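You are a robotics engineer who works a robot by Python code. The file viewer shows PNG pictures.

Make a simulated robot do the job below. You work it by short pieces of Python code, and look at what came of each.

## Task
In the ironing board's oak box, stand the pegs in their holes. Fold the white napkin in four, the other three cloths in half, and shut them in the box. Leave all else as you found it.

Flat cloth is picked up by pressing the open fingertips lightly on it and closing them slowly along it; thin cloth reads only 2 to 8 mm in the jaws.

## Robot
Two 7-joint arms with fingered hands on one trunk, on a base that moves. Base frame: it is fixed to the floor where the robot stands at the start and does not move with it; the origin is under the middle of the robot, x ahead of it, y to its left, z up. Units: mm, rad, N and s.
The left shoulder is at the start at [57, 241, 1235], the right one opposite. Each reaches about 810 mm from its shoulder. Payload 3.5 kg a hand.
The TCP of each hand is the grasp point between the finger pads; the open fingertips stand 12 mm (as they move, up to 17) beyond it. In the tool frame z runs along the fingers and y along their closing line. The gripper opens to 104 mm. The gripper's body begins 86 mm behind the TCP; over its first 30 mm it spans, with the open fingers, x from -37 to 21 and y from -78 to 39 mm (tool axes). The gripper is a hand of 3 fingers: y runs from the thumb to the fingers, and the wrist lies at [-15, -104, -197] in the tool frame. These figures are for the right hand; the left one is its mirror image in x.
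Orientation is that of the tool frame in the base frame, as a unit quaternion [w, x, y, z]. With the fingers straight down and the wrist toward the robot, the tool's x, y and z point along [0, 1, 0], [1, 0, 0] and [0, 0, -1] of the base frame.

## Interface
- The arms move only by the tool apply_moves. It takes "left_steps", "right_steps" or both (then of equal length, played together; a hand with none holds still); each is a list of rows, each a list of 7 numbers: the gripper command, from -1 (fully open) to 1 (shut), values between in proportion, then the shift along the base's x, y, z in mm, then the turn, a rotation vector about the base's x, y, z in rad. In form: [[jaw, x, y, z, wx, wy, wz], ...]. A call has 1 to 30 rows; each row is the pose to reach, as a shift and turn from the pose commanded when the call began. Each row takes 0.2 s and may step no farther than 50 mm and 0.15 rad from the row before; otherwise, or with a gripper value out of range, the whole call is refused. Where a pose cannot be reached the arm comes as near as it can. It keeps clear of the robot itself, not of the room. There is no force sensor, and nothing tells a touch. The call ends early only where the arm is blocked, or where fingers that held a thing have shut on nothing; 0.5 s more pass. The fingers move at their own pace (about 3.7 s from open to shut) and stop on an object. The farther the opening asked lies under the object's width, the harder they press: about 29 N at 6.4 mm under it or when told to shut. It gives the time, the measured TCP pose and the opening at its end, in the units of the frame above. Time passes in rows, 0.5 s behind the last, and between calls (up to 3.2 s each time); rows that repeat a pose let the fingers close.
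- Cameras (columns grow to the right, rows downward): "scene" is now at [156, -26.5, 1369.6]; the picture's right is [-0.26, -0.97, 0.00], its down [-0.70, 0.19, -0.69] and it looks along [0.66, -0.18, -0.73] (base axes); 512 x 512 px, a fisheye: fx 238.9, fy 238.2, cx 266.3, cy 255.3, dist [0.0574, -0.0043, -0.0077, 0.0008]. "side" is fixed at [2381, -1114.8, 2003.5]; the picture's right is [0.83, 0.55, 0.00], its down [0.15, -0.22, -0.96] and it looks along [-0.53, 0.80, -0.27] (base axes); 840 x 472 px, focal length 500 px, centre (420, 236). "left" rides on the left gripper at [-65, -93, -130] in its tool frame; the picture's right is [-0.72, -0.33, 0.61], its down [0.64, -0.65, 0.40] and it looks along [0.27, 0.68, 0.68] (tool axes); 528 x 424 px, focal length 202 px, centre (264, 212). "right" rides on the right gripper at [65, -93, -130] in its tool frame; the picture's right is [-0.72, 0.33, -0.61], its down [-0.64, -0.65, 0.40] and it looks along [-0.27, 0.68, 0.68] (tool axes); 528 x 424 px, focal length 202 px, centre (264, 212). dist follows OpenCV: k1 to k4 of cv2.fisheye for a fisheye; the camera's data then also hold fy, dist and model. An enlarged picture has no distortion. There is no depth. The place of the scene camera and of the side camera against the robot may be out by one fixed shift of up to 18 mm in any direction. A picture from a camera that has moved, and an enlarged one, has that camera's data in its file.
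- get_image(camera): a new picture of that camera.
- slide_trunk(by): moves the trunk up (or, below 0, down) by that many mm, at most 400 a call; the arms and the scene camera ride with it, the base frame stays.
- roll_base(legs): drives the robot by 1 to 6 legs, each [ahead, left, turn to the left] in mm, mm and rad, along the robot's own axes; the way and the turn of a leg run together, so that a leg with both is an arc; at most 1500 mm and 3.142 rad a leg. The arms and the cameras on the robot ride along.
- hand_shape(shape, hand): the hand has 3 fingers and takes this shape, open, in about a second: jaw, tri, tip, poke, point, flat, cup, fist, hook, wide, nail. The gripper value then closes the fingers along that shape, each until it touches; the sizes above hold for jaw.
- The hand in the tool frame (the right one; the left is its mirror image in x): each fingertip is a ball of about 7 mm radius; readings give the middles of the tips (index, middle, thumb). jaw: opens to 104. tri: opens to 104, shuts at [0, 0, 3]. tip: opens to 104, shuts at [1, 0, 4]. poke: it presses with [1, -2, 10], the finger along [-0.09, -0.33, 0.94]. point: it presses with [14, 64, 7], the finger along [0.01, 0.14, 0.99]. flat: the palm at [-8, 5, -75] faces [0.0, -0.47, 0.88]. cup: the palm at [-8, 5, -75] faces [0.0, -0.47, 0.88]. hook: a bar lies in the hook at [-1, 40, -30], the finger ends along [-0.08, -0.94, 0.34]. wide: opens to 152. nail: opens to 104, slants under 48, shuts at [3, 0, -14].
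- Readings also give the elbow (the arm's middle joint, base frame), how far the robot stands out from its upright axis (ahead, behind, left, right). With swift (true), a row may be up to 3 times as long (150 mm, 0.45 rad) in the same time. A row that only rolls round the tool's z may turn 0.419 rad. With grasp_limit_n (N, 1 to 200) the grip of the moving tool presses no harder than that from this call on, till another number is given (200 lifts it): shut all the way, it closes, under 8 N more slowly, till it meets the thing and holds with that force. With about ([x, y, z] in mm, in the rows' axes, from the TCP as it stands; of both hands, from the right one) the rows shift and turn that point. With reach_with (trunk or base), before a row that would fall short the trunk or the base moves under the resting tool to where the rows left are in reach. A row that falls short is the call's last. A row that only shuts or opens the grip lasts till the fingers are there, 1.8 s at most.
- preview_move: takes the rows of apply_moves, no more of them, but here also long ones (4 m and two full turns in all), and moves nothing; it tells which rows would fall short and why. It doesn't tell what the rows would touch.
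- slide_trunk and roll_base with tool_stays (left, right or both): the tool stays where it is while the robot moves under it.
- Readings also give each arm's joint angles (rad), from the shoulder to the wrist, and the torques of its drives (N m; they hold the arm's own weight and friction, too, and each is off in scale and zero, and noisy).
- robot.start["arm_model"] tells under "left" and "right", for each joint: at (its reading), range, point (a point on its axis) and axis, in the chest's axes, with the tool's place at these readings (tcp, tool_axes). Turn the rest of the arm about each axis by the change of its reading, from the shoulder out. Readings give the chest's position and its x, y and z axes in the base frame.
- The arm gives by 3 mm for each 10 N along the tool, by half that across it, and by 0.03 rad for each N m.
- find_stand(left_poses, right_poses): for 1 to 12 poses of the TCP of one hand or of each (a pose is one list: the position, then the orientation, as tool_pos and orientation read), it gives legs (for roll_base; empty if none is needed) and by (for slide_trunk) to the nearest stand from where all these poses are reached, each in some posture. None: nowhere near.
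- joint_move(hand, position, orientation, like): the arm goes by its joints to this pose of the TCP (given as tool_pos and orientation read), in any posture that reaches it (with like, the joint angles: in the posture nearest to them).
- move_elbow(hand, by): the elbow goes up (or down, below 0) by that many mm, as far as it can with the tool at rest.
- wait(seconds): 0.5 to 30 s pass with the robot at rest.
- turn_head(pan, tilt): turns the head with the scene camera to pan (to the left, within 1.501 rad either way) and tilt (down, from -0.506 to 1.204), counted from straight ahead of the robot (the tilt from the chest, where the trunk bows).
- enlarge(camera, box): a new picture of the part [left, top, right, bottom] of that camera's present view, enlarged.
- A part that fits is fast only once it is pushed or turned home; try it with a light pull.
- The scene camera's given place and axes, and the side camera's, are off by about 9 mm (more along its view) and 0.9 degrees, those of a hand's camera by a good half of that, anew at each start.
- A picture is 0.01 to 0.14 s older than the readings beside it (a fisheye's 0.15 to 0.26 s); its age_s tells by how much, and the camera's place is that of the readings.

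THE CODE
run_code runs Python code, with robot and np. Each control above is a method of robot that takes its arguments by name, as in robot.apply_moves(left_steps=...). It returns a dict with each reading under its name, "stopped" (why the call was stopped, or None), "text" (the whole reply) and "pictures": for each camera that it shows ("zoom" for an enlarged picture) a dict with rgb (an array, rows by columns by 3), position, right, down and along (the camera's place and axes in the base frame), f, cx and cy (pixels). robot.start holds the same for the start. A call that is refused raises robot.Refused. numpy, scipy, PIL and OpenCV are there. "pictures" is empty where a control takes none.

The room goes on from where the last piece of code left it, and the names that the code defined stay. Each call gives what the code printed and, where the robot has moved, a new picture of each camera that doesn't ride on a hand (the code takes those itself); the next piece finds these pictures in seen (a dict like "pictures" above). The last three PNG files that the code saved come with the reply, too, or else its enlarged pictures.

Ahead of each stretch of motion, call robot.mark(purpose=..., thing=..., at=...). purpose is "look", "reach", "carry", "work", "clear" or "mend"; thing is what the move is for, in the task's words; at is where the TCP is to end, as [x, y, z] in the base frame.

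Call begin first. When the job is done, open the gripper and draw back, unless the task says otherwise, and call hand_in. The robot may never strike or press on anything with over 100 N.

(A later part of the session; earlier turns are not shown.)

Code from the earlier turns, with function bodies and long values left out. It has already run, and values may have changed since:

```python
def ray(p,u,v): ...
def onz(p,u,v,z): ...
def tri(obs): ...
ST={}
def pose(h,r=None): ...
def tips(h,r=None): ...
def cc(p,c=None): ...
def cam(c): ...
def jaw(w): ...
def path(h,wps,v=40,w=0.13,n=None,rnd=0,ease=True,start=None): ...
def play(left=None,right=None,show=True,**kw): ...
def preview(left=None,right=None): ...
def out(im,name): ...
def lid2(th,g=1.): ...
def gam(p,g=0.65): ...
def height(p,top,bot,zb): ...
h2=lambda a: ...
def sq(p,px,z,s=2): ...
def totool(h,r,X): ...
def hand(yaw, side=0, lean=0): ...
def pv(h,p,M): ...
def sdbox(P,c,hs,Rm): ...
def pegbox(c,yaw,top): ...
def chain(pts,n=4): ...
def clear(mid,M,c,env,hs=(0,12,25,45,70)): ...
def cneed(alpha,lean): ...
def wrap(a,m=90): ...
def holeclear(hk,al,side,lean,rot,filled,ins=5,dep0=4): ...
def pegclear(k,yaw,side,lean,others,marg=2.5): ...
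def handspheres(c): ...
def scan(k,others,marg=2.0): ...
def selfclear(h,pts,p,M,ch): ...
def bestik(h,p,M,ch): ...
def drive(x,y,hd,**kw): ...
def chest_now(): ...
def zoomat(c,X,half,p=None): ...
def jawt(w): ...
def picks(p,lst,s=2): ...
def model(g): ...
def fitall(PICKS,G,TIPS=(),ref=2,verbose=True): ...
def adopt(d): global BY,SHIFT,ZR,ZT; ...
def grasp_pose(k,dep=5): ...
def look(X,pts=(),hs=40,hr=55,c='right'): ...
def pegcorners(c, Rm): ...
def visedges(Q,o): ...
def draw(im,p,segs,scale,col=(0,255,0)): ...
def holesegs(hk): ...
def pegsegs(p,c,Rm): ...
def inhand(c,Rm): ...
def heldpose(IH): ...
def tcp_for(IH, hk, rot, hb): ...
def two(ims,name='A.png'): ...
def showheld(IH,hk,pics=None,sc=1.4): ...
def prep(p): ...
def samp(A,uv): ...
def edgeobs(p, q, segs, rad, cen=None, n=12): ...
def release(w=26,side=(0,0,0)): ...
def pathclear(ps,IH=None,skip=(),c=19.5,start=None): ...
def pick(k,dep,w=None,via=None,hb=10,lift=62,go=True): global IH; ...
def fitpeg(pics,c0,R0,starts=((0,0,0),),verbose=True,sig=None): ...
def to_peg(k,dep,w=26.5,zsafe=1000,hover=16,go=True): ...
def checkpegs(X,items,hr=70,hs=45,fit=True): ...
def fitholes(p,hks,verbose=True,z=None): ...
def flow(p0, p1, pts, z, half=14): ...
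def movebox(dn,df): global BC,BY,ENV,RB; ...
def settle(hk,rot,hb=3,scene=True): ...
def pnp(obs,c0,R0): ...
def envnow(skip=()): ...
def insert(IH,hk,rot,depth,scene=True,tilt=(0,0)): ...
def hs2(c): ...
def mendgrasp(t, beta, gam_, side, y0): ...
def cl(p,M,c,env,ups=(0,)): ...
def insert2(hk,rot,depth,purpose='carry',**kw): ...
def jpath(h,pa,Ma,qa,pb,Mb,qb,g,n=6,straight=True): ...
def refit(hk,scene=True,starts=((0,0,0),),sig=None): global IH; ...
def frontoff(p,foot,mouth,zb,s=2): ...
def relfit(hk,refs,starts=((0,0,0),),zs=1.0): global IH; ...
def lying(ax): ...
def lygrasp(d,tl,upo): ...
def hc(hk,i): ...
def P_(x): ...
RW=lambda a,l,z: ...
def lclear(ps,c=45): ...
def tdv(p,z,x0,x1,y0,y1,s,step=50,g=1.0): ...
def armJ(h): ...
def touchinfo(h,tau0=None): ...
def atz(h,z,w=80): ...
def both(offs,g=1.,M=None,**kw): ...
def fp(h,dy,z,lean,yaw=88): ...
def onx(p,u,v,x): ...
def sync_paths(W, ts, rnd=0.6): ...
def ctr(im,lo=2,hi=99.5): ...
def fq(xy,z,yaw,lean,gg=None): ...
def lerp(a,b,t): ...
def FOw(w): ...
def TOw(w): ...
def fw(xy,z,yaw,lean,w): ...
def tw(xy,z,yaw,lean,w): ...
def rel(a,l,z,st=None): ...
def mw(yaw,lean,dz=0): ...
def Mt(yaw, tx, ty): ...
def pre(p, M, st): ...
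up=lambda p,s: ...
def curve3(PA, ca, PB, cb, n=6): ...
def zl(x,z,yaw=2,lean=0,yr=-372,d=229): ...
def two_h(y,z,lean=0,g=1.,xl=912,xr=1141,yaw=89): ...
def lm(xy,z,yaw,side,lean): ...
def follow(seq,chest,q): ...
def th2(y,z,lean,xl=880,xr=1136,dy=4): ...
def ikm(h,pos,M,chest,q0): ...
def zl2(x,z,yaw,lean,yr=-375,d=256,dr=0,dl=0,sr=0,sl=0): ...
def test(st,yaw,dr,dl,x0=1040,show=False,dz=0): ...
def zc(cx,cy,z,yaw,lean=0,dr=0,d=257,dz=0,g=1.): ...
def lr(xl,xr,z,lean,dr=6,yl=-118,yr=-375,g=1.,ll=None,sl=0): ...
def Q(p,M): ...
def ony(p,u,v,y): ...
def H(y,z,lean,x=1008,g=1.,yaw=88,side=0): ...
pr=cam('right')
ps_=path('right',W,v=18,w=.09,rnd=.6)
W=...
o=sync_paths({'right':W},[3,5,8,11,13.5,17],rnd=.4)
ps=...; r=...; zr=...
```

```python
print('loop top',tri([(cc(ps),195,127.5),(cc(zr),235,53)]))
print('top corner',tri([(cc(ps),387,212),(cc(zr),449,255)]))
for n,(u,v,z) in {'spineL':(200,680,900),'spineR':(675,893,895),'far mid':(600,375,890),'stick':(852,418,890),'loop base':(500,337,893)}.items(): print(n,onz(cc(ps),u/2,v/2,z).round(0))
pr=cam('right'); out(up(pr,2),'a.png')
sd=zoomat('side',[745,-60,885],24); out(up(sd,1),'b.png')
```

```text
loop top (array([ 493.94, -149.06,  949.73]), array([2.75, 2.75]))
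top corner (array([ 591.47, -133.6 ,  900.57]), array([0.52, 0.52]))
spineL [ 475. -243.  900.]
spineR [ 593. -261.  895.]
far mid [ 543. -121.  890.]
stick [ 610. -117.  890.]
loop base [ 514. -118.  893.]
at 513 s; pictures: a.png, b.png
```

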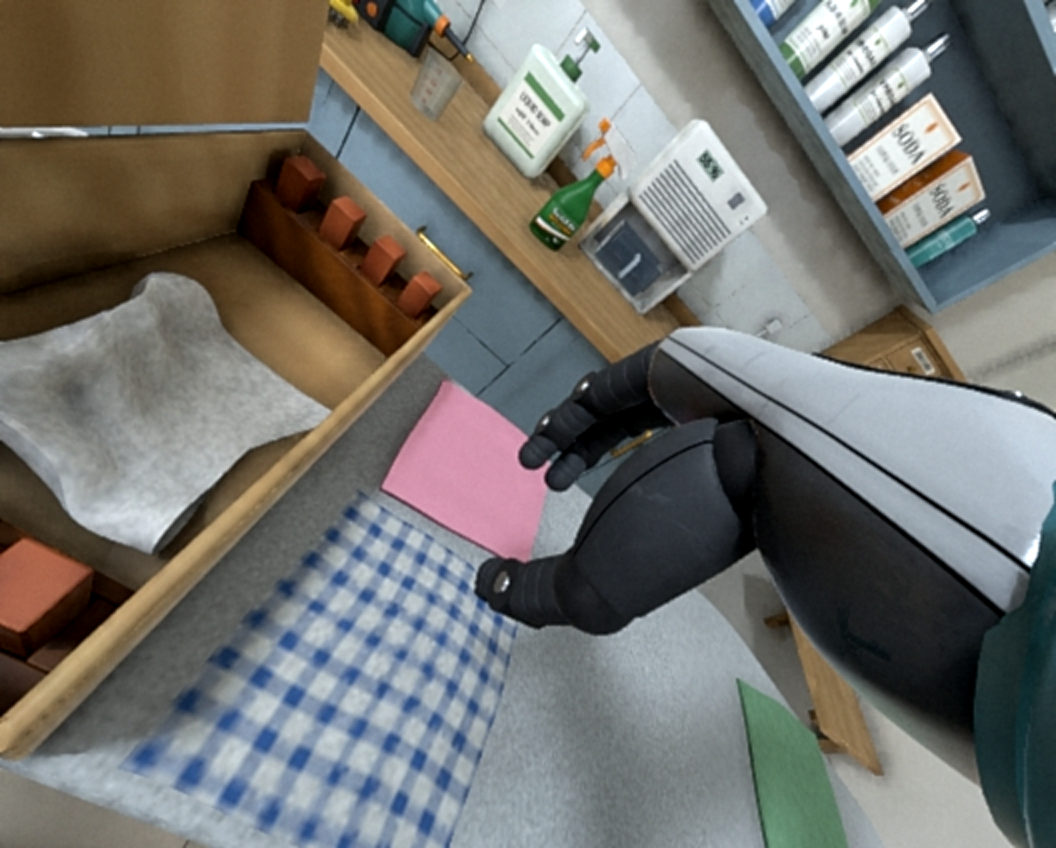

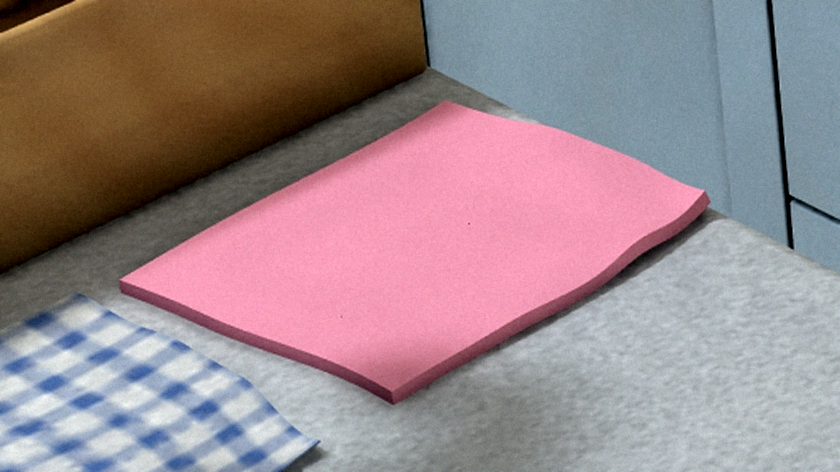

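```python
ca=np.array([(320,310),(330,280),(360,260),(395,255),(430,265),(465,298),(500,337),(560,362),(680,392)])/2
cb=np.array([(358,185),(375,145),(420,110),(470,106),(530,122),(580,155),(612,205),(635,265),(700,340),(780,410),(897,510)])/2
print(curve3(cc(ps),ca,cc(zr),cb))
z2=zoomat('right',[490,-150,920],28); out(up(z2,2),'a.png')
z3=zoomat('scene',[490,-150,920],20); out(up(z3,2),'b.png')
```

```text
[[ 468.6 -133.7  907.4    0.1]
 [ 359.1  150.1  571.     0. ]
 [ 472.7 -111.7  904.8    0. ]
 [ 474.3  -87.1  880.6    0.1]
 [ 497.5 -126.6  926.6    0. ]
 [ 503.6 -115.4  902.9    0. ]
 [ 544.8 -230.2 1033.7    0.1]
 [ 562.4 -254.9 1061.3    0. ]
 [ 571.4 -167.9  949.7    0. ]]
at 513 s; pictures: a.png, b.png
```

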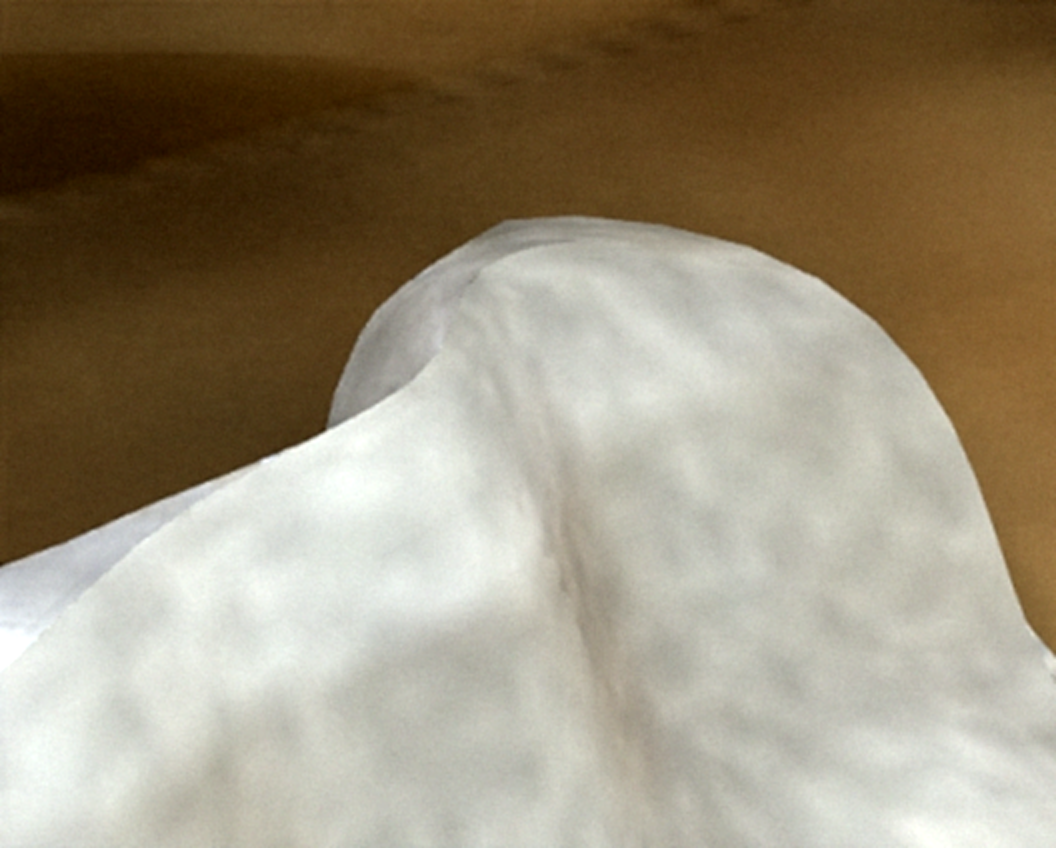

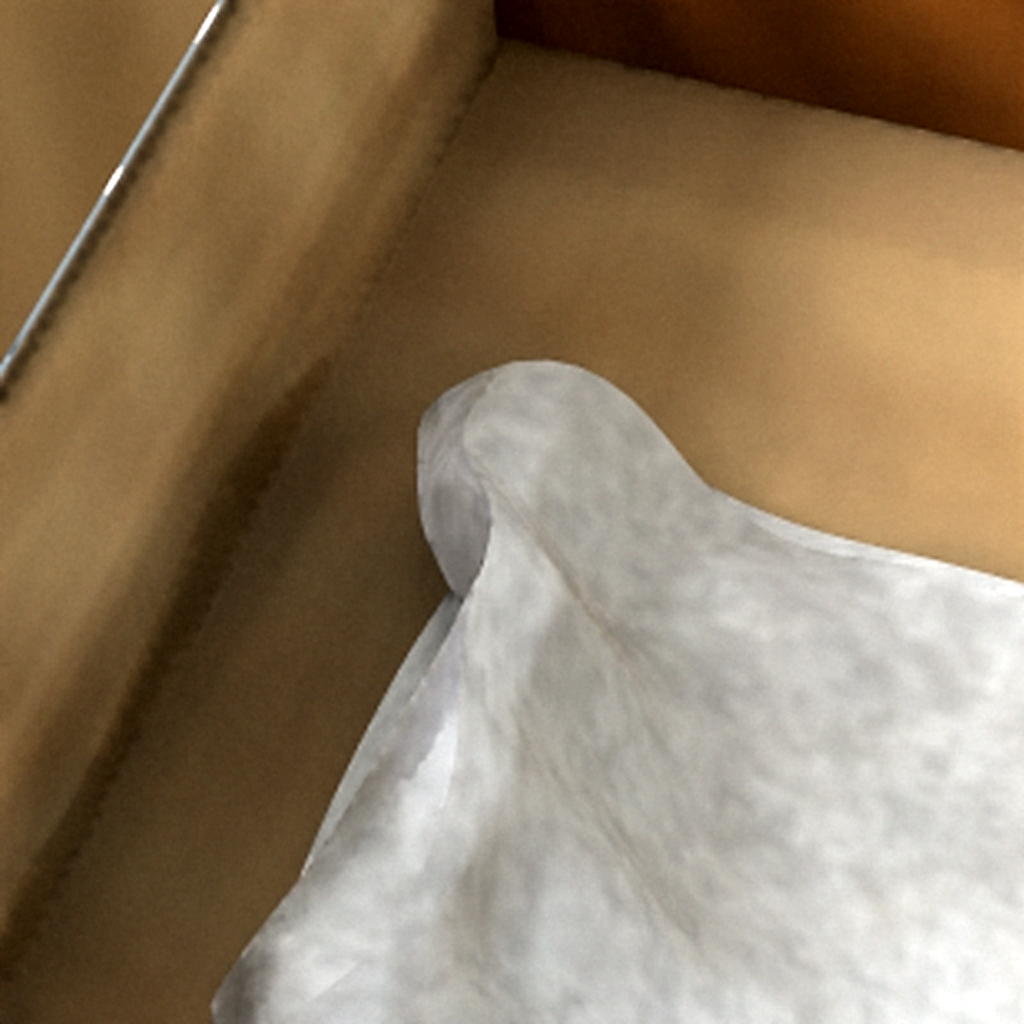

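```python
C4=np.array([onz(cc(sd),u,v,886) for u,v in[(120,282),(447,101),(707,193),(393,390)]]); print(C4.round(0),C4.mean(0))
C4r=np.array([onz(cc(pr),u/2,v/2,886) for u,v in[(383,487),(444,380),(531,561)]]); print(C4r.round(0))
pc=np.array([744.,-59.]); yw=93.6
Mp=hand(yw,0,1.0); print(FOw(56),TOw(56))
robot.mark(purpose='reach',thing='pink cloth',at=[743.,-59.,893.])
W=[[np.array([730,-110,985.]),hand(92,0,4),jaw(54)],[np.array([743,-59,925.]),Mp,jaw(56)],[np.array([743,-59,900.]),Mp,jaw(56)]]
ps_=path('right',W,v=35,rnd=.6)
r=preview(right=ps_)
if 'every row' in r['text']:
    r=play(right=ps_); touchinfo('right'); print(tips('right'))
    pr=cam('right'); out(up(pr,2),'a.png')
    sd=zoomat('side',[745,-60,895],24); out(up(sd,1),'b.png')
```

```text
[[ 676. -148.  886.]
 [ 666.   10.  886.]
 [ 816.   24.  886.]
 [ 830. -133.  886.]] [747.05 -61.73 886.  ]
[[ 672. -145.  886.]
 [ 663.    6.  886.]
 [ 828. -120.  886.]]
[ 0.  35.6  4.2] [  0.  -35.7   2.9]
every row is in reach
right fingertips at the last pose, as now bent (base frame): [[735.0, -31.0, 897.0], [752.0, -30.0, 897.0], [745.0, -90.0, 897.0]]
t 515.4 right [743.2 -60.  900.4] err [ 0.2 -1.   0.4] [-0.1 -0.1 -0.1] w 54.1 q [1.604, 0.637, -1.923, 1.663, 0.745, -1.025, 1.506] elb [997.0, -279.0, 1204.0] chest [652.5, -620.8, 1234.7]
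right cmd z 900.0 err 0.40 tips z [897.2 897.3 896.9]
[[735.11 -26.38 897.23]
 [752.38 -25.31 897.27]
 [745.06 -96.3  896.92]]
at 515 s; pictures: scene, side, a.png, b.png
```

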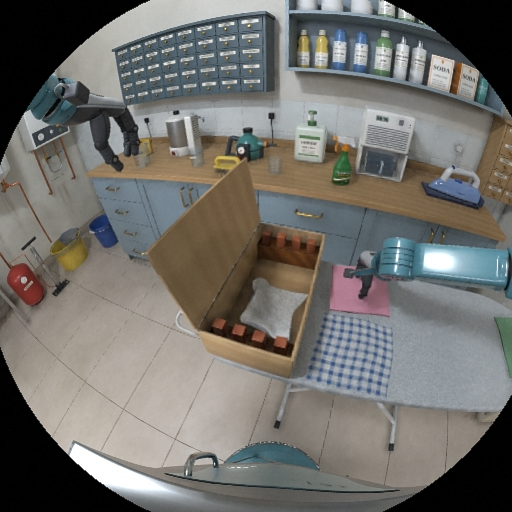

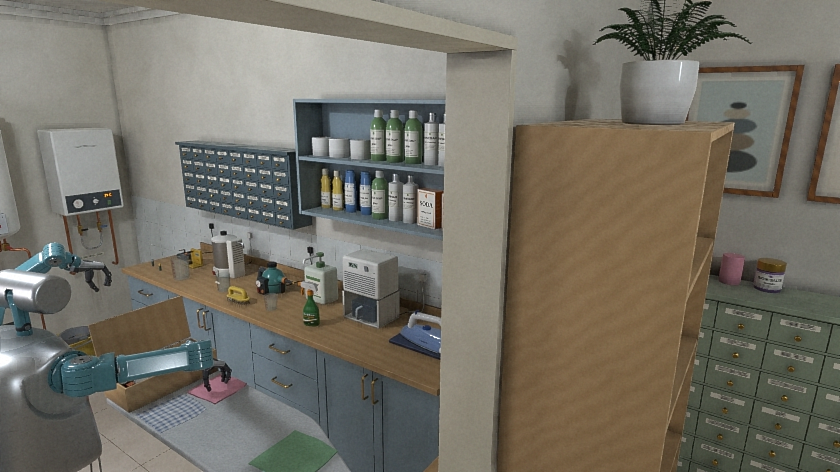

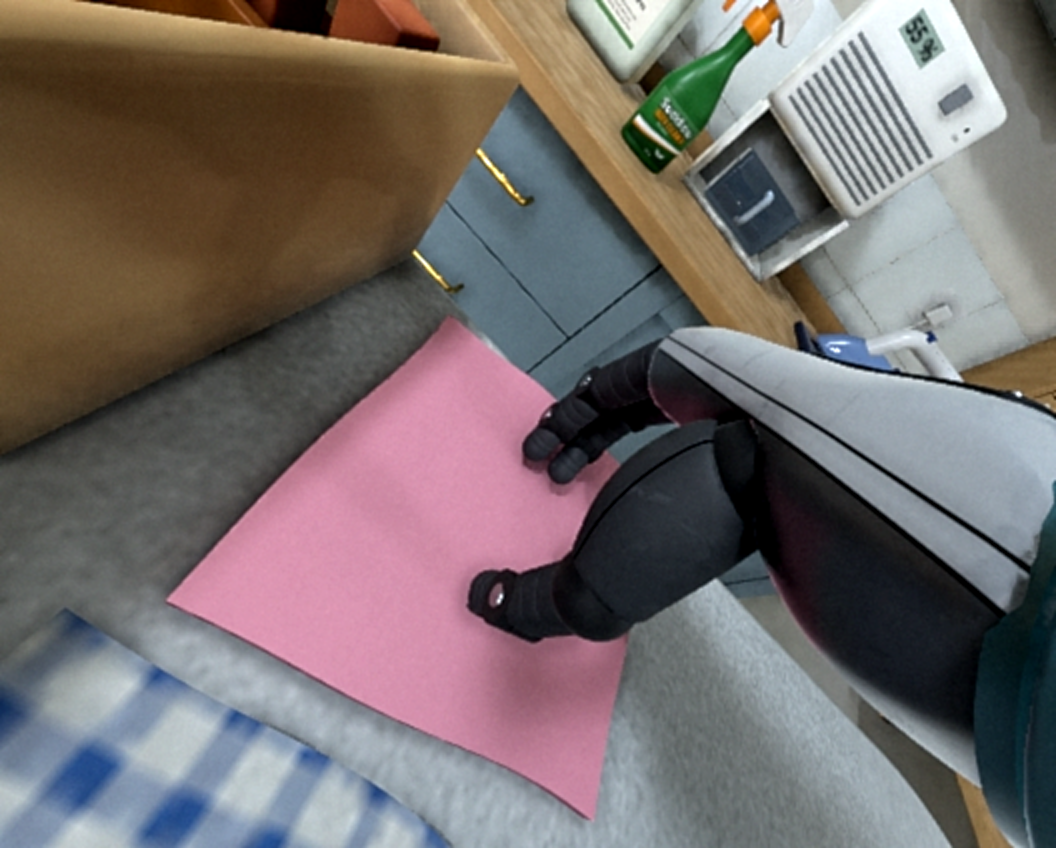

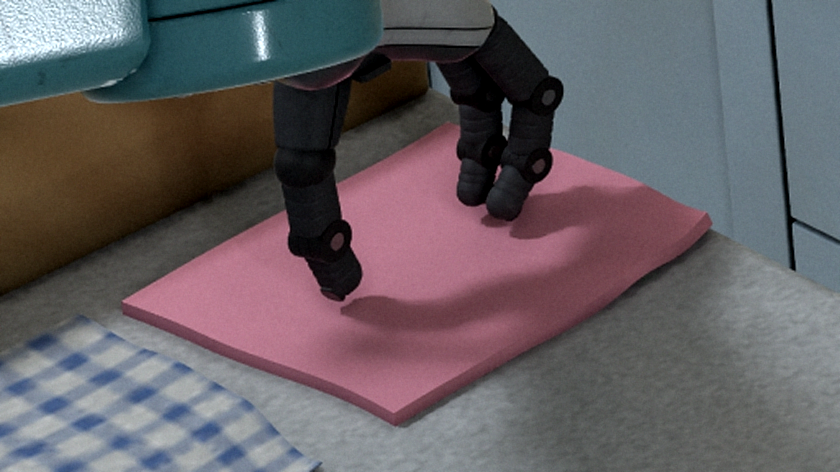

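```python
for u,v in[(168,600),(447,317),(592,817)]: print(onz(cc(pr),u/2,v/2,885).round(0))
tau0=np.array(ST['right_joint torques'])
r=play(right=[[np.array([744,-59.5,z]),Mp,jaw(56)] for z in(896,893.5,892.3)],show=False); e=touchinfo('right',tau0)
sd=zoomat('side',[745,-60,895],24); out(up(sd,1),'b.png')
```

```text
[ 672. -145.  885.]
[663.   8. 885.]
[ 827. -132.  885.]
right cmd z 892.3 err 1.90 tips z [891.1 891.1 890.6] F~[ 0.3 -0.3  2.8]
at 516 s; pictures: scene, side, b.png
```

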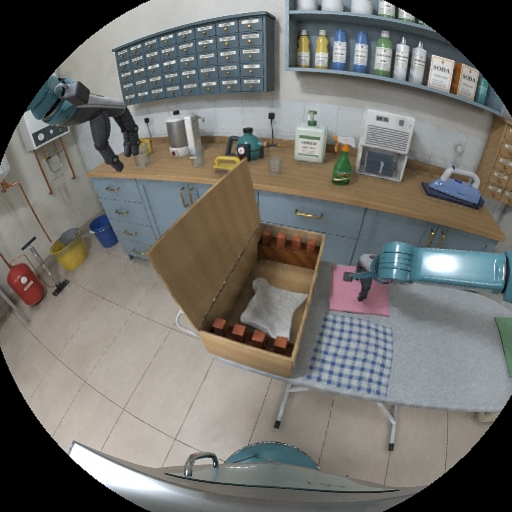

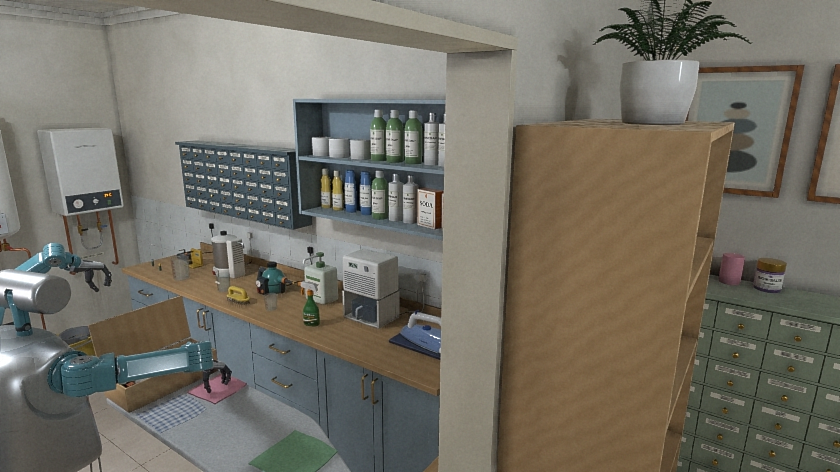

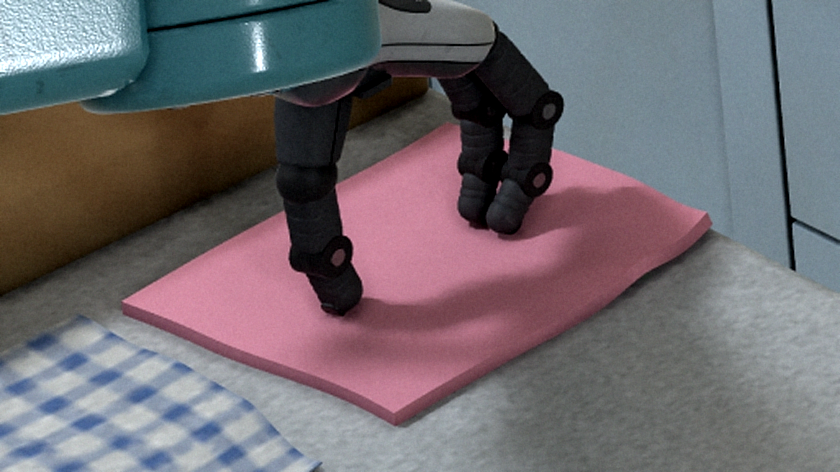

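```python
robot.mark(purpose='work',thing='pink cloth',at=[744.,-60.,892.])
r=play(right=[[np.array([744,-60,891.3]),Mp,jaw(w)] for w in(56,52.5,49,45.5,42,38.5,35,31.5,28)],show=True,grasp_limit_n=18); e=touchinfo('right',tau0)
sd=zoomat('side',[745,-60,895],24); out(up(sd,1),'b.png')
pr=cam('right'); out(up(pr,2),'a.png')
```

```text
t 520.7 right [743.8 -61.4 892.4] err [-0.2 -1.4  1.1] [ 0. -0. -0.] w 20.7 q [1.583, 0.635, -1.923, 1.656, 0.723, -1.018, 1.518] elb [997.0, -280.0, 1199.0] chest [652.5, -621.1, 1234.7]
right cmd z 891.3 err 1.10 tips z [890.2 890.6 893.4] F~[-0.6  1.3 -0.5]
at 521 s; pictures: scene, side, b.png, a.png
```

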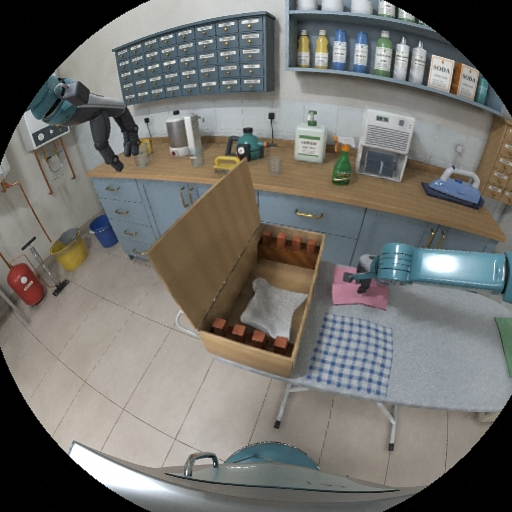

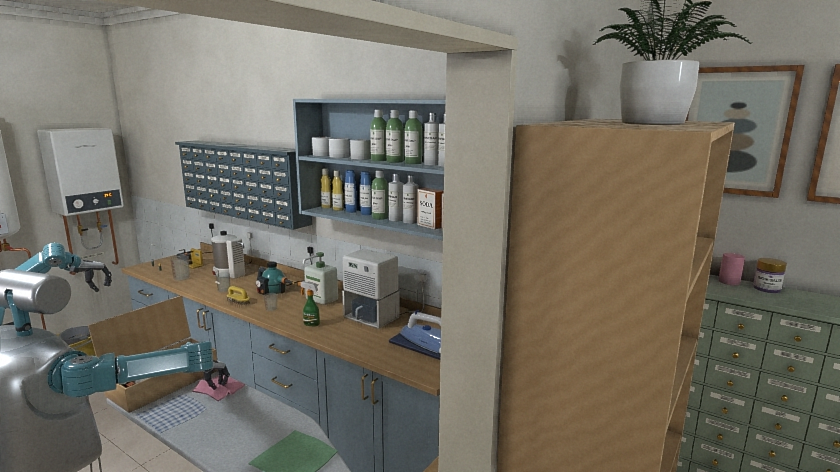

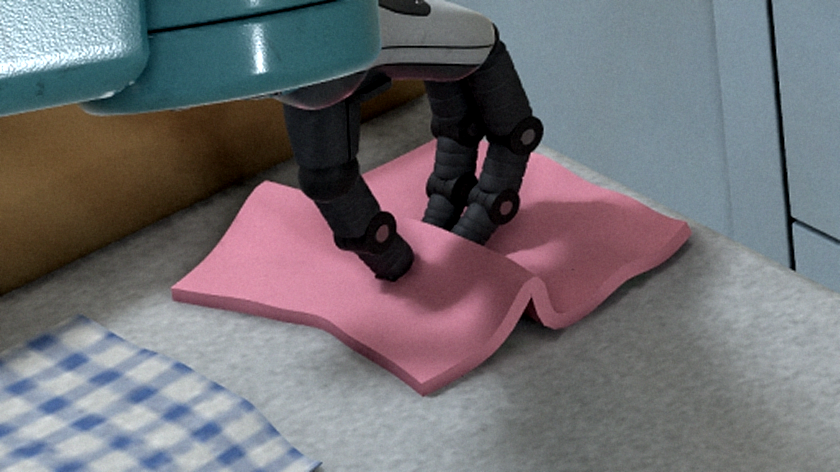

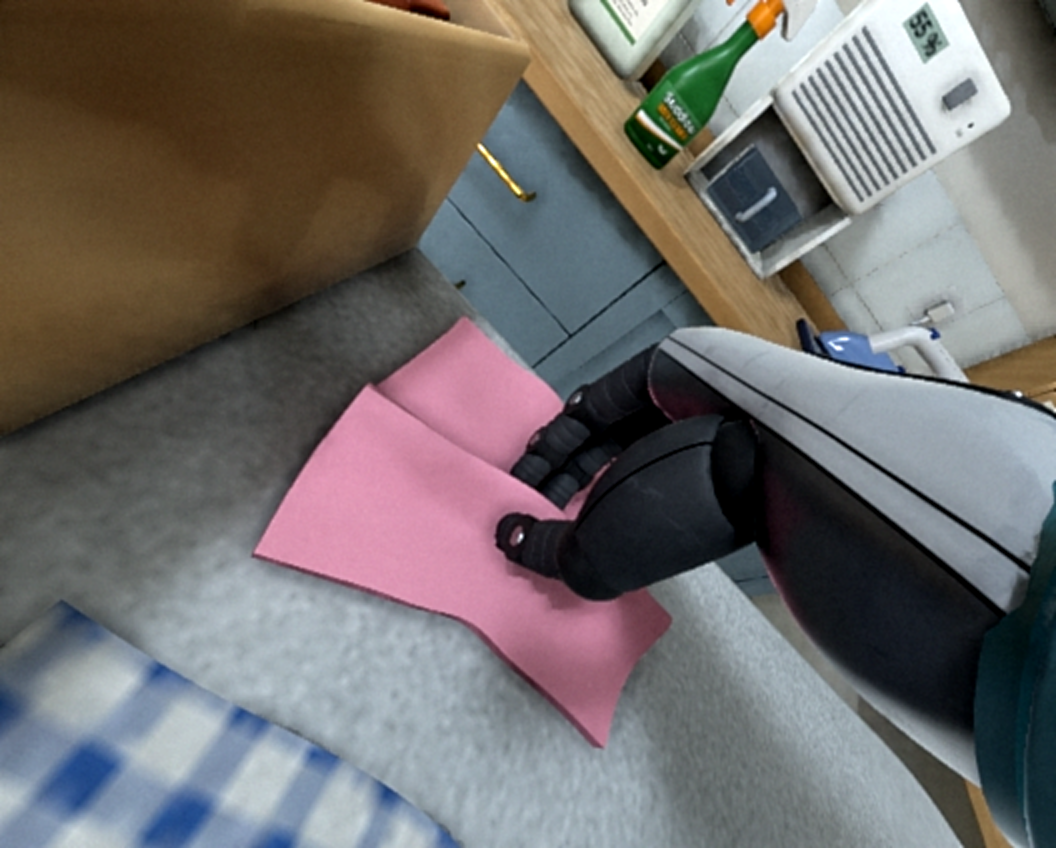

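```python
W=[[np.array([744,-60,891.3]),Mp,jaw(w)] for w in(20,15,10,5)]+[[np.array([744,-60,892.]),Mp,1.]]*2
r=play(right=W,grasp_limit_n=18)
if r['right_grip_width']>3:
    robot.mark(purpose='carry',thing='pink cloth',at=[740.,-66.,975.])
    ps_=path('right',[[np.array([744,-60,915.]),Mp,1.],[np.array([740,-66,975.]),hand(91,0,8),1.]],v=20,rnd=.5)
    r=play(right=ps_)
sd=zoomat('side',[745,-60,945],24); out(up(sd,1),'b.png')
pr=cam('right'); out(up(pr,2),'a.png')
ps=zoomat('scene',[742,-62,950],36); out(up(ps,2),'c.png')
```

```text
t 522.8 right [743.6 -61.5 893.1] err [-0.4 -1.5  1.1] [-0.1 -0.  -0. ] w 10.3 q [1.585, 0.635, -1.923, 1.658, 0.726, -1.019, 1.517] elb [997.0, -280.0, 1199.0] chest [652.5, -621.1, 1234.7]
t 524.6 right [739.7 -67.  976. ] err [-0.3 -1.   1. ] [-0.2 -0.1 -0.1] w 8.3 q [1.733, 0.686, -1.895, 1.864, 0.705, -1.204, 1.614] elb [1010.0, -283.0, 1238.0] chest [652.6, -620.8, 1234.7]
at 525 s; pictures: scene, side, b.png, a.png, c.png
```

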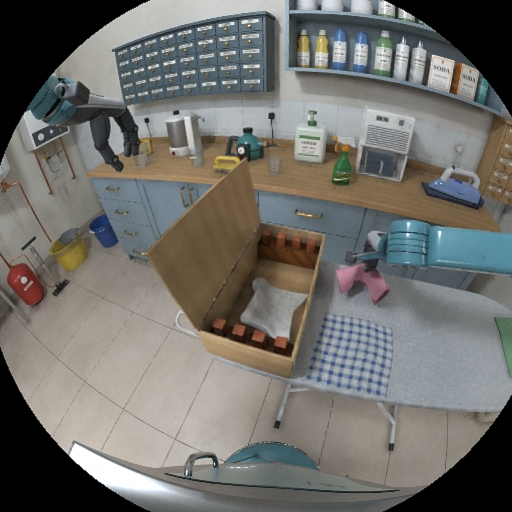

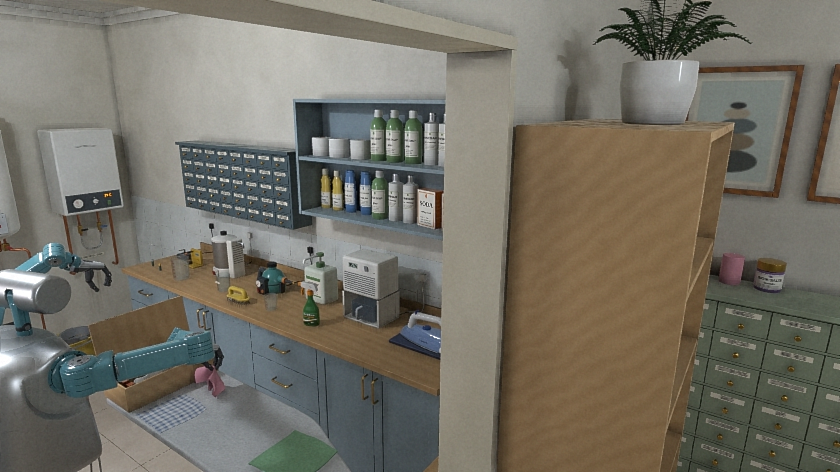

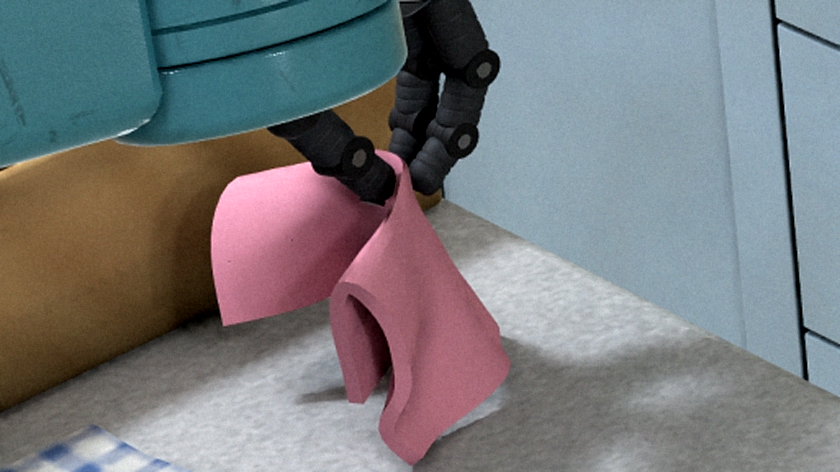

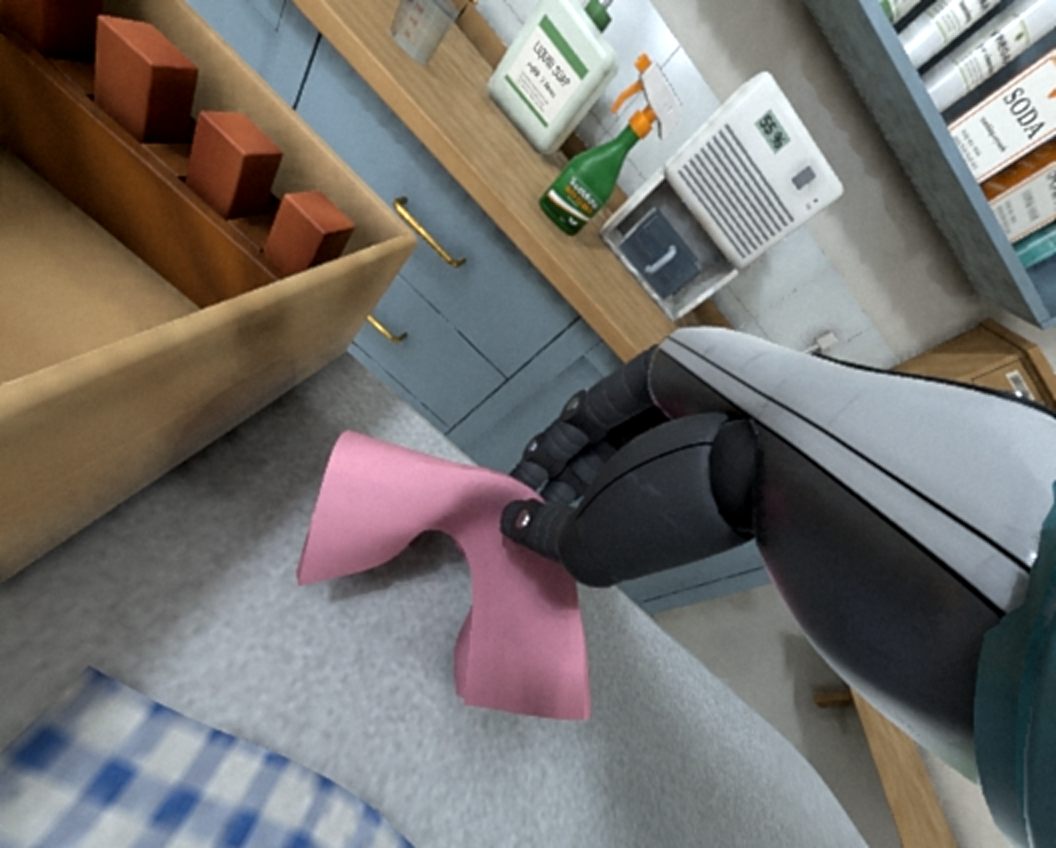

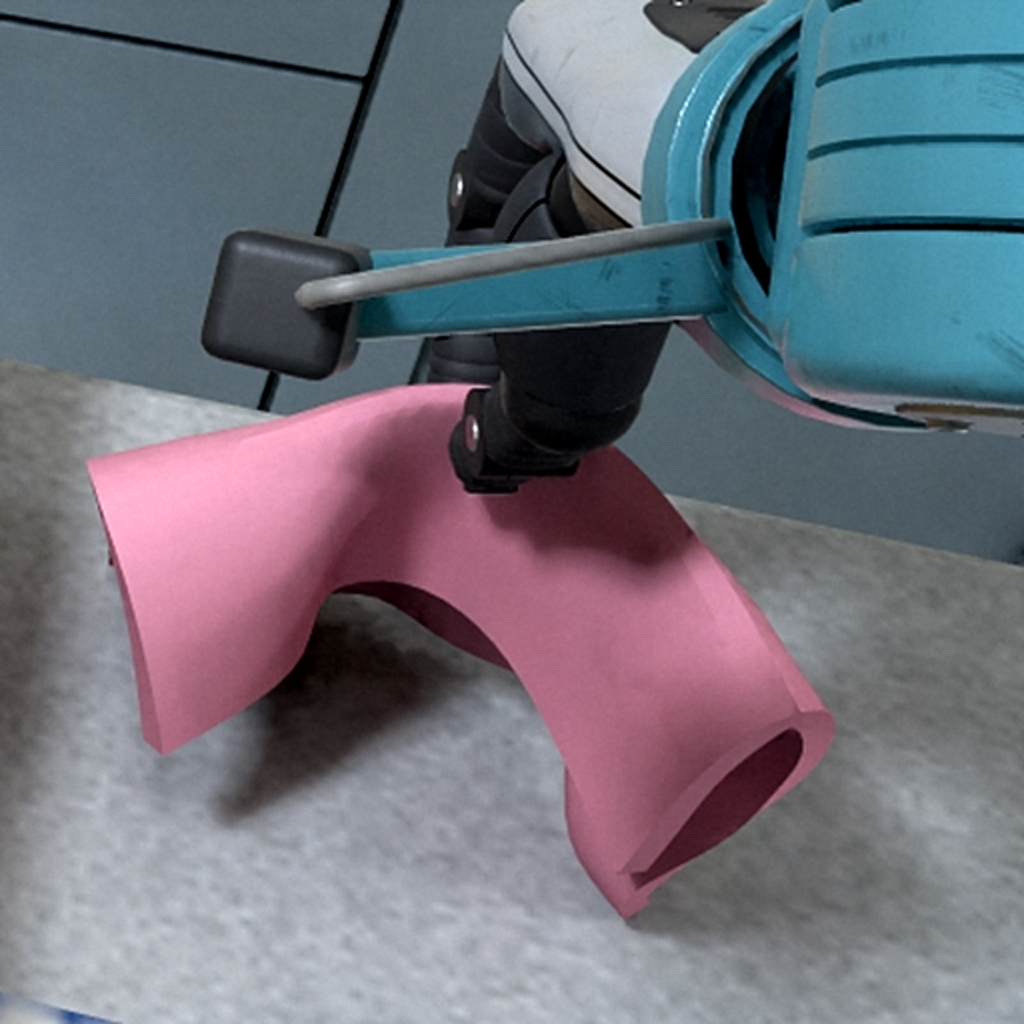

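```python
T=pose('right')[0]
for n,obs in {'L spine':[(cc(ps),44,231),(cc(pr),173.5,216.5),(cc(sd),237,177)],'L corner':[(cc(ps),81.5,376.5),(cc(pr),149.5,291.5),(cc(sd),223,325)],
 'R spine':[(cc(ps),413,356),(cc(pr),294,359),(cc(sd),345,283)],'R corner thumb':[(cc(ps),314,436),(cc(pr),230,350),(cc(sd),355,403)],'R corner finger':[(cc(ps),315,459),(cc(sd),413,465)],
 'mid thumb':[(cc(ps),195,291),(cc(pr),220,266)]}.items():
    X,e=tri(obs); print(n,(X-T).round(0),e.round(0))
for x in (730,750,770): 
    o_,d_=ray(cc(sd),510,365); print('bulge',(o_+d_*(x-o_[0])/d_[0]-T).round(0))
```

```text
L spine [-73. -18. -15.] [1. 3. 3.]
L corner [-49. -48. -62.] [0. 1. 1.]
R spine [ 53. -56.  -4.] [2. 2. 1.]
R corner thumb [ 38. -50. -66.] [2. 2. 0.]
R corner finger [ 50. -36. -96.] [0. 0.]
mid thumb [ -8.   4. -56.] [2. 2.]
bulge [ -10.   50. -117.]
bulge [  10.   37. -104.]
bulge [ 30.  24. -90.]
at 525 s; pictures: none, as the robot has not moved
```

```python
for y in (-50,-58,-66):
    for lean in (-10,-4,2,8):
        p=H(y,903,lean,529,side=0); 
        c=[min((sdbox(s[:,:3]@p[1].T+p[0],*e)-s[:,3]).min() for e in envnow()) for s in(handspheres(12),handspheres(20))]
        print(y,lean,np.round(c,0),end=' | ')
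    print()
W=[H(-95,1050,4,725,yaw=90),H(-150,1092,-4,650,yaw=89),H(-200,1088,-12,545),H(-205,1040,-16,530),H(-198,1000,-20,529)]
ps_=path('right',W,v=38,rnd=.7); pathclear(ps_,c=12); r=preview(right=ps_)
W2=[H(-170,982,-22,529),H(-135,962,-20,529),H(-98,935,-14,529),H(-72,912,-7,529),H(-60,903,-2,529)]
pathclear(path('right',W2,v=18,start=W[-1]),c=12,start=W[-1])
q={'right':np.array(ST['right_joint angles'])}; q=follow([{'right':w} for w in W+W2],chest_now(),q)
```

```text
-50 -10 [-14. -18.] | -50 -4 [-11. -15.] | -50 2 [ -8. -12.] | -50 8 [-4. -9.] | 
-58 -10 [ -7. -13.] | -58 -4 [ -3. -10.] | -58 2 [-0. -6.] | -58 8 [ 4. -2.] | 
-66 -10 [ 0. -5.] | -66 -4 [ 5. -2.] | -66 2 [6. 2.] | -66 8 [4. 4.] | 
clear hand [105. 107. 109. 106. 103. 102. 101. 100.  74.  48.  35.  32.] min 32.4
every row is in reach
right fingertips at the last pose, as now bent (base frame): [[523.0, -189.0, 994.0], [539.0, -192.0, 994.0], [528.0, -204.0, 1001.0]]
clear hand [32. 30. 28. 26. 23. 21. 18. 15. 12.  3. -0.] min -0.3
 r [ 1.88  0.68 -1.8   1.94  0.96 -1.35  1.55] e0/0.00 elb [1008. -286. 1278.]
 r [ 1.95  0.45 -1.69  1.86  1.23 -1.52  1.61] e0/0.00 elb [ 941. -271. 1307.]
 r [ 1.92  0.1  -1.62  1.58  1.38 -1.59  1.68] e0/0.00 elb [ 838. -269. 1304.]
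 r [ 1.83  0.05 -1.66  1.51  1.36 -1.53  1.68] e0/0.00 elb [ 822. -267. 1275.]
 r [ 1.74  0.04 -1.69  1.43  1.35 -1.47  1.61] e0/0.00 elb [ 819. -265. 1249.]
 r [ 1.7   0.02 -1.7   1.26  1.37 -1.43  1.48] e0/0.00 elb [ 812. -266. 1235.]
 r [ 1.66 -0.02 -1.73  1.1   1.33 -1.36  1.38] e0/0.00 elb [ 800. -269. 1222.]
 r [ 1.61 -0.07 -1.78  0.98  1.23 -1.25  1.35] e0/0.00 elb [ 788. -274. 1208.]
 r [ 1.57 -0.1  -1.85  0.92  1.11 -1.16  1.41] e0/0.00 elb [ 780. -279. 1194.]
 r [ 1.56 -0.1  -1.9   0.92  1.02 -1.12  1.49] e0/0.00 elb [ 778. -280. 1189.]
at 525 s; pictures: scene, side
```

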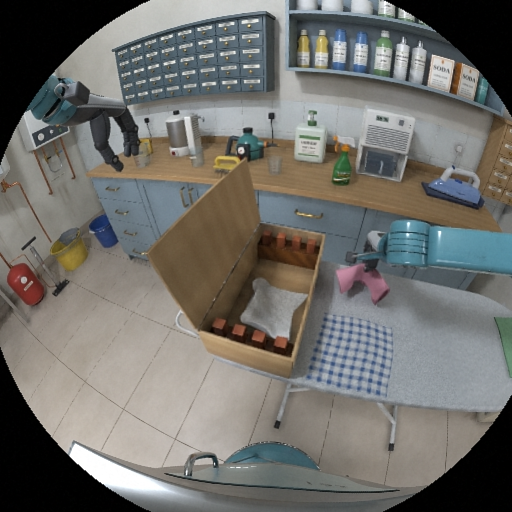

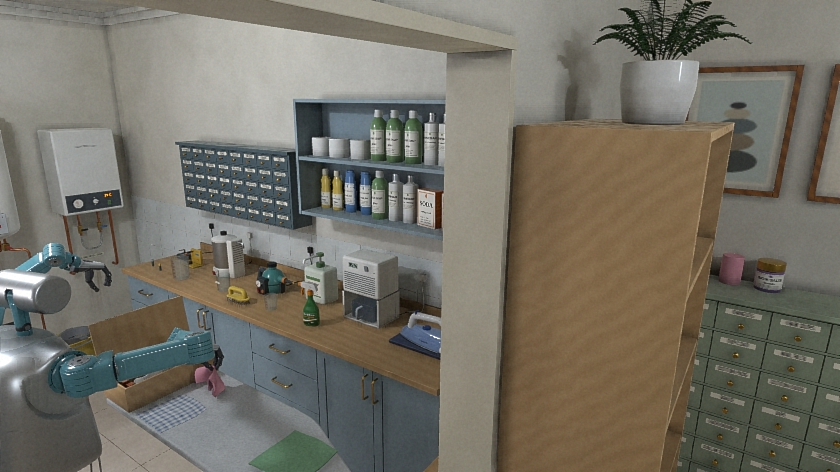

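```python
robot.mark(purpose='carry',thing='pink cloth',at=[529.,-72.,903.])
W=[H(-95,1050,4,725,yaw=90),H(-150,1095,-4,650,yaw=89),H(-198,1090,-12,545),H(-203,1045,-15,531),H(-200,1008,-18,530)]
ps_=path('right',W,v=38,rnd=.7); r=preview(right=ps_)
if 'every row' in r['text']:
    r=play(right=ps_)
    pr=cam('right'); out(up(pr,2),'a.png')
    ps=zoomat('scene',[530,-190,940],50); out(up(ps,2),'c.png')
    sd=zoomat('side',[530,-200,985],26); out(up(sd,1),'b.png')
```

```text
every row is in reach
right fingertips at the last pose, as now bent (base frame): [[524.0, -191.0, 1002.0], [540.0, -194.0, 1002.0], [529.0, -206.0, 1009.0]]
t 527.8 right [ 530.  -201.6 1007.8] err [ 0.  -1.6 -0.2] [-0.2  0.   0. ] w 8.1 q [1.754, 0.052, -1.684, 1.471, 1.332, -1.492, 1.649] elb [821.0, -265.0, 1253.0] chest [652.5, -620.9, 1234.8]
at 530 s; pictures: scene, side, a.png, c.png, b.png
```

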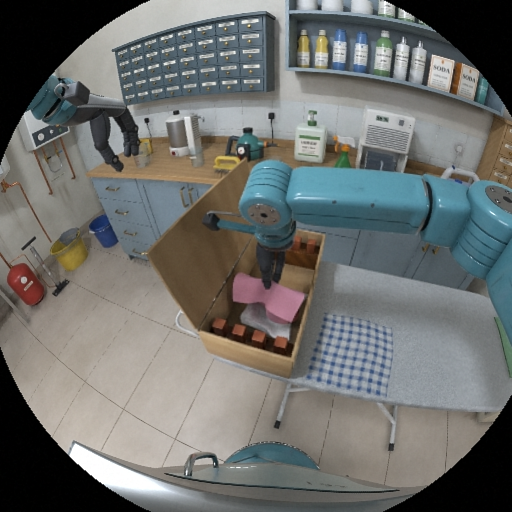

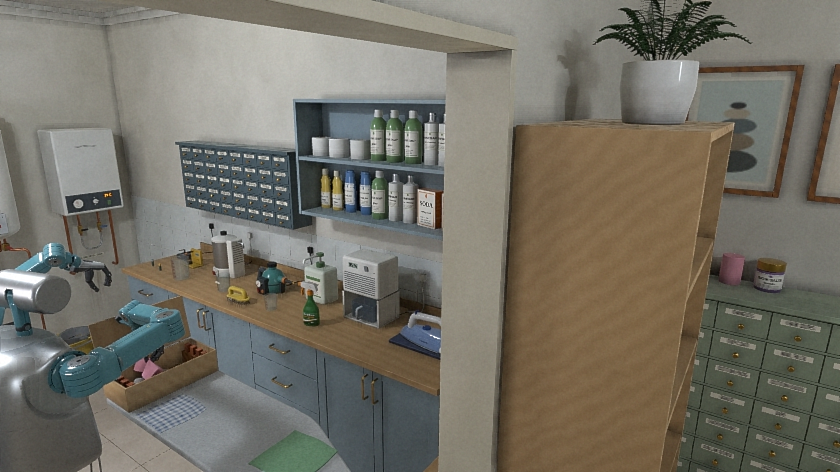

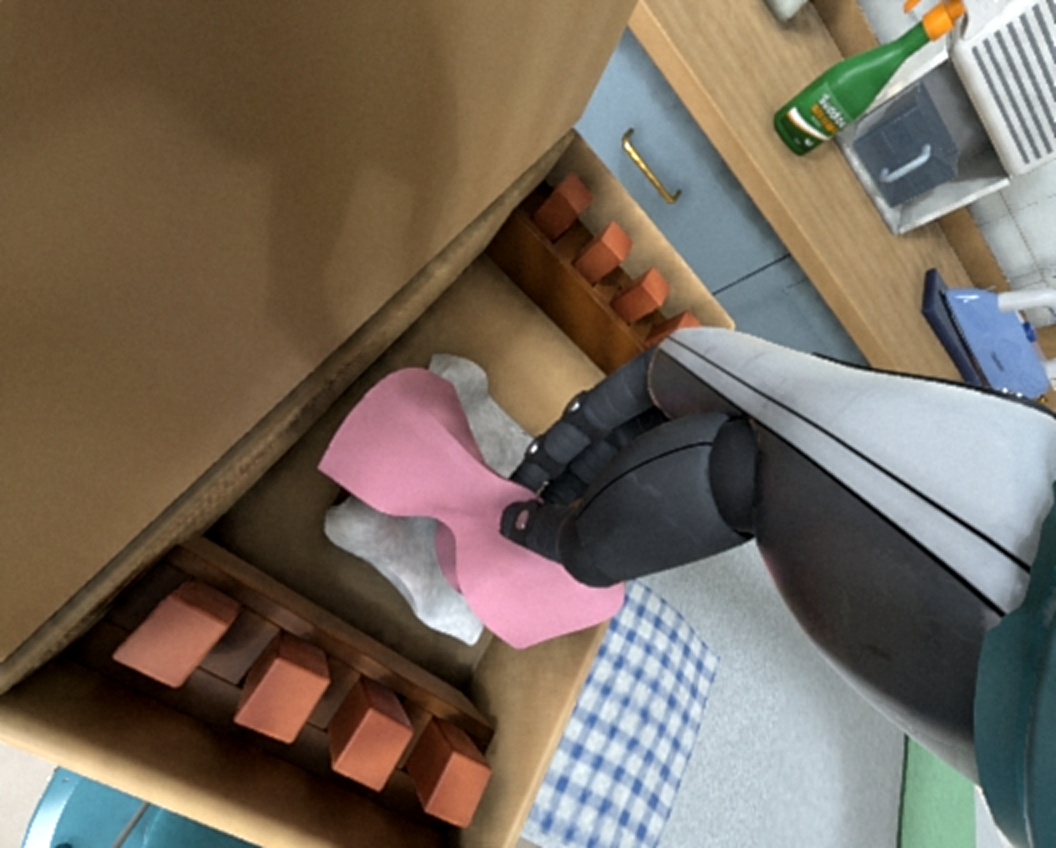

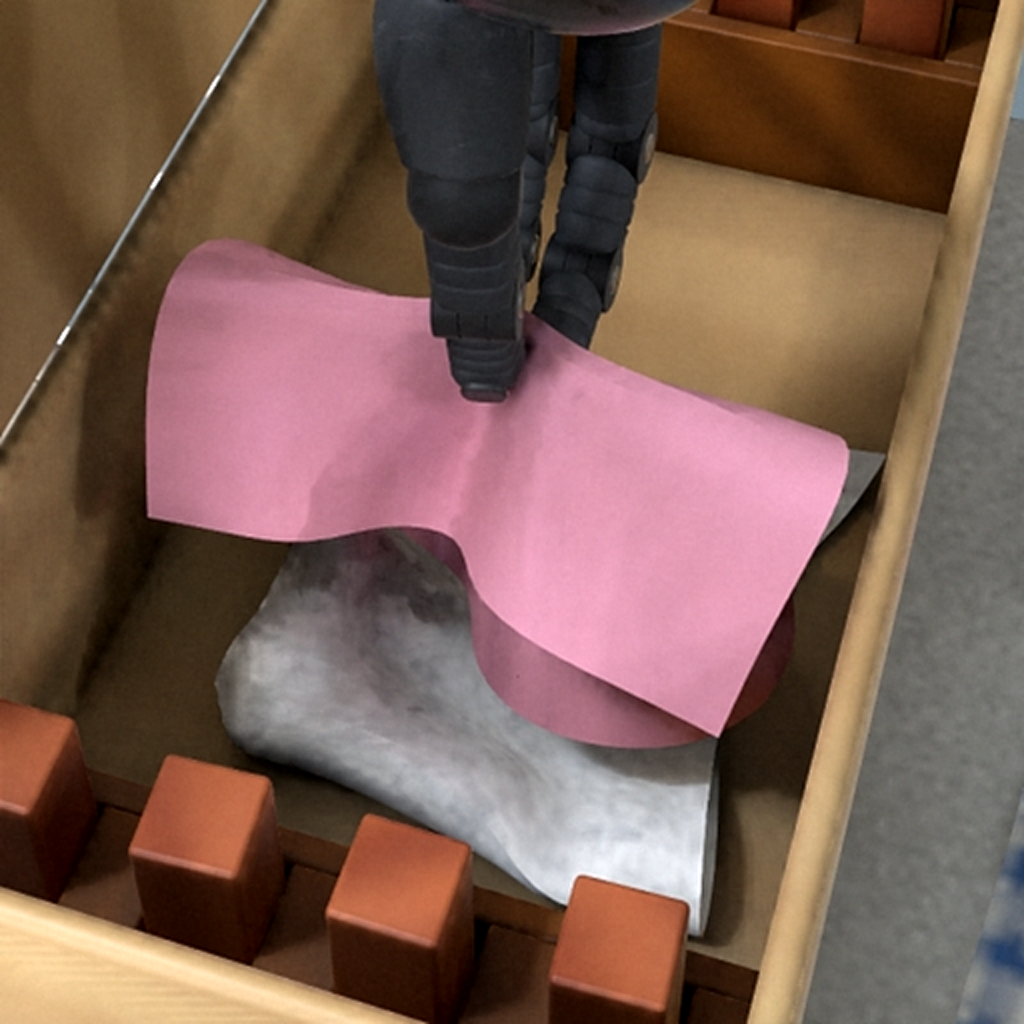

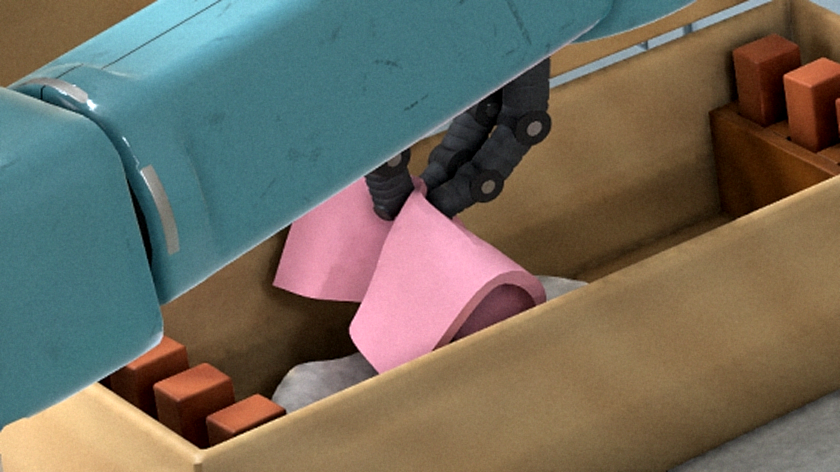

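```python
W=[H(-190,990,-22,530),H(-160,978,-24,530),H(-125,962,-24,530),H(-100,945,-18,530)]
ps_=path('right',W,v=15,rnd=.6); pathclear(ps_,c=12); r=preview(right=ps_)
if 'every row' in r['text']:
    r=play(right=ps_)
    pr=cam('right'); out(up(pr,2),'a.png')
    ps=zoomat('scene',[530,-150,920],50); out(up(ps,2),'c.png')
```

```text
clear hand [34. 32. 31. 29. 28. 26. 25. 23. 21. 20.] min 20.2
every row is in reach
right fingertips at the last pose, as now bent (base frame): [[525.0, -92.0, 939.0], [540.0, -93.0, 940.0], [529.0, -106.0, 946.0]]
t 532.3 right [ 530.7 -100.6  945.4] err [ 0.7 -0.6  0.4] [0.1 0.1 0.1] w 8.1 q [1.56, -0.066, -1.623, 0.915, 1.19, -1.349, 1.248] elb [787.0, -276.0, 1197.0] chest [652.7, -621.0, 1235.1]
at 532 s; pictures: scene, side, a.png, c.png
```

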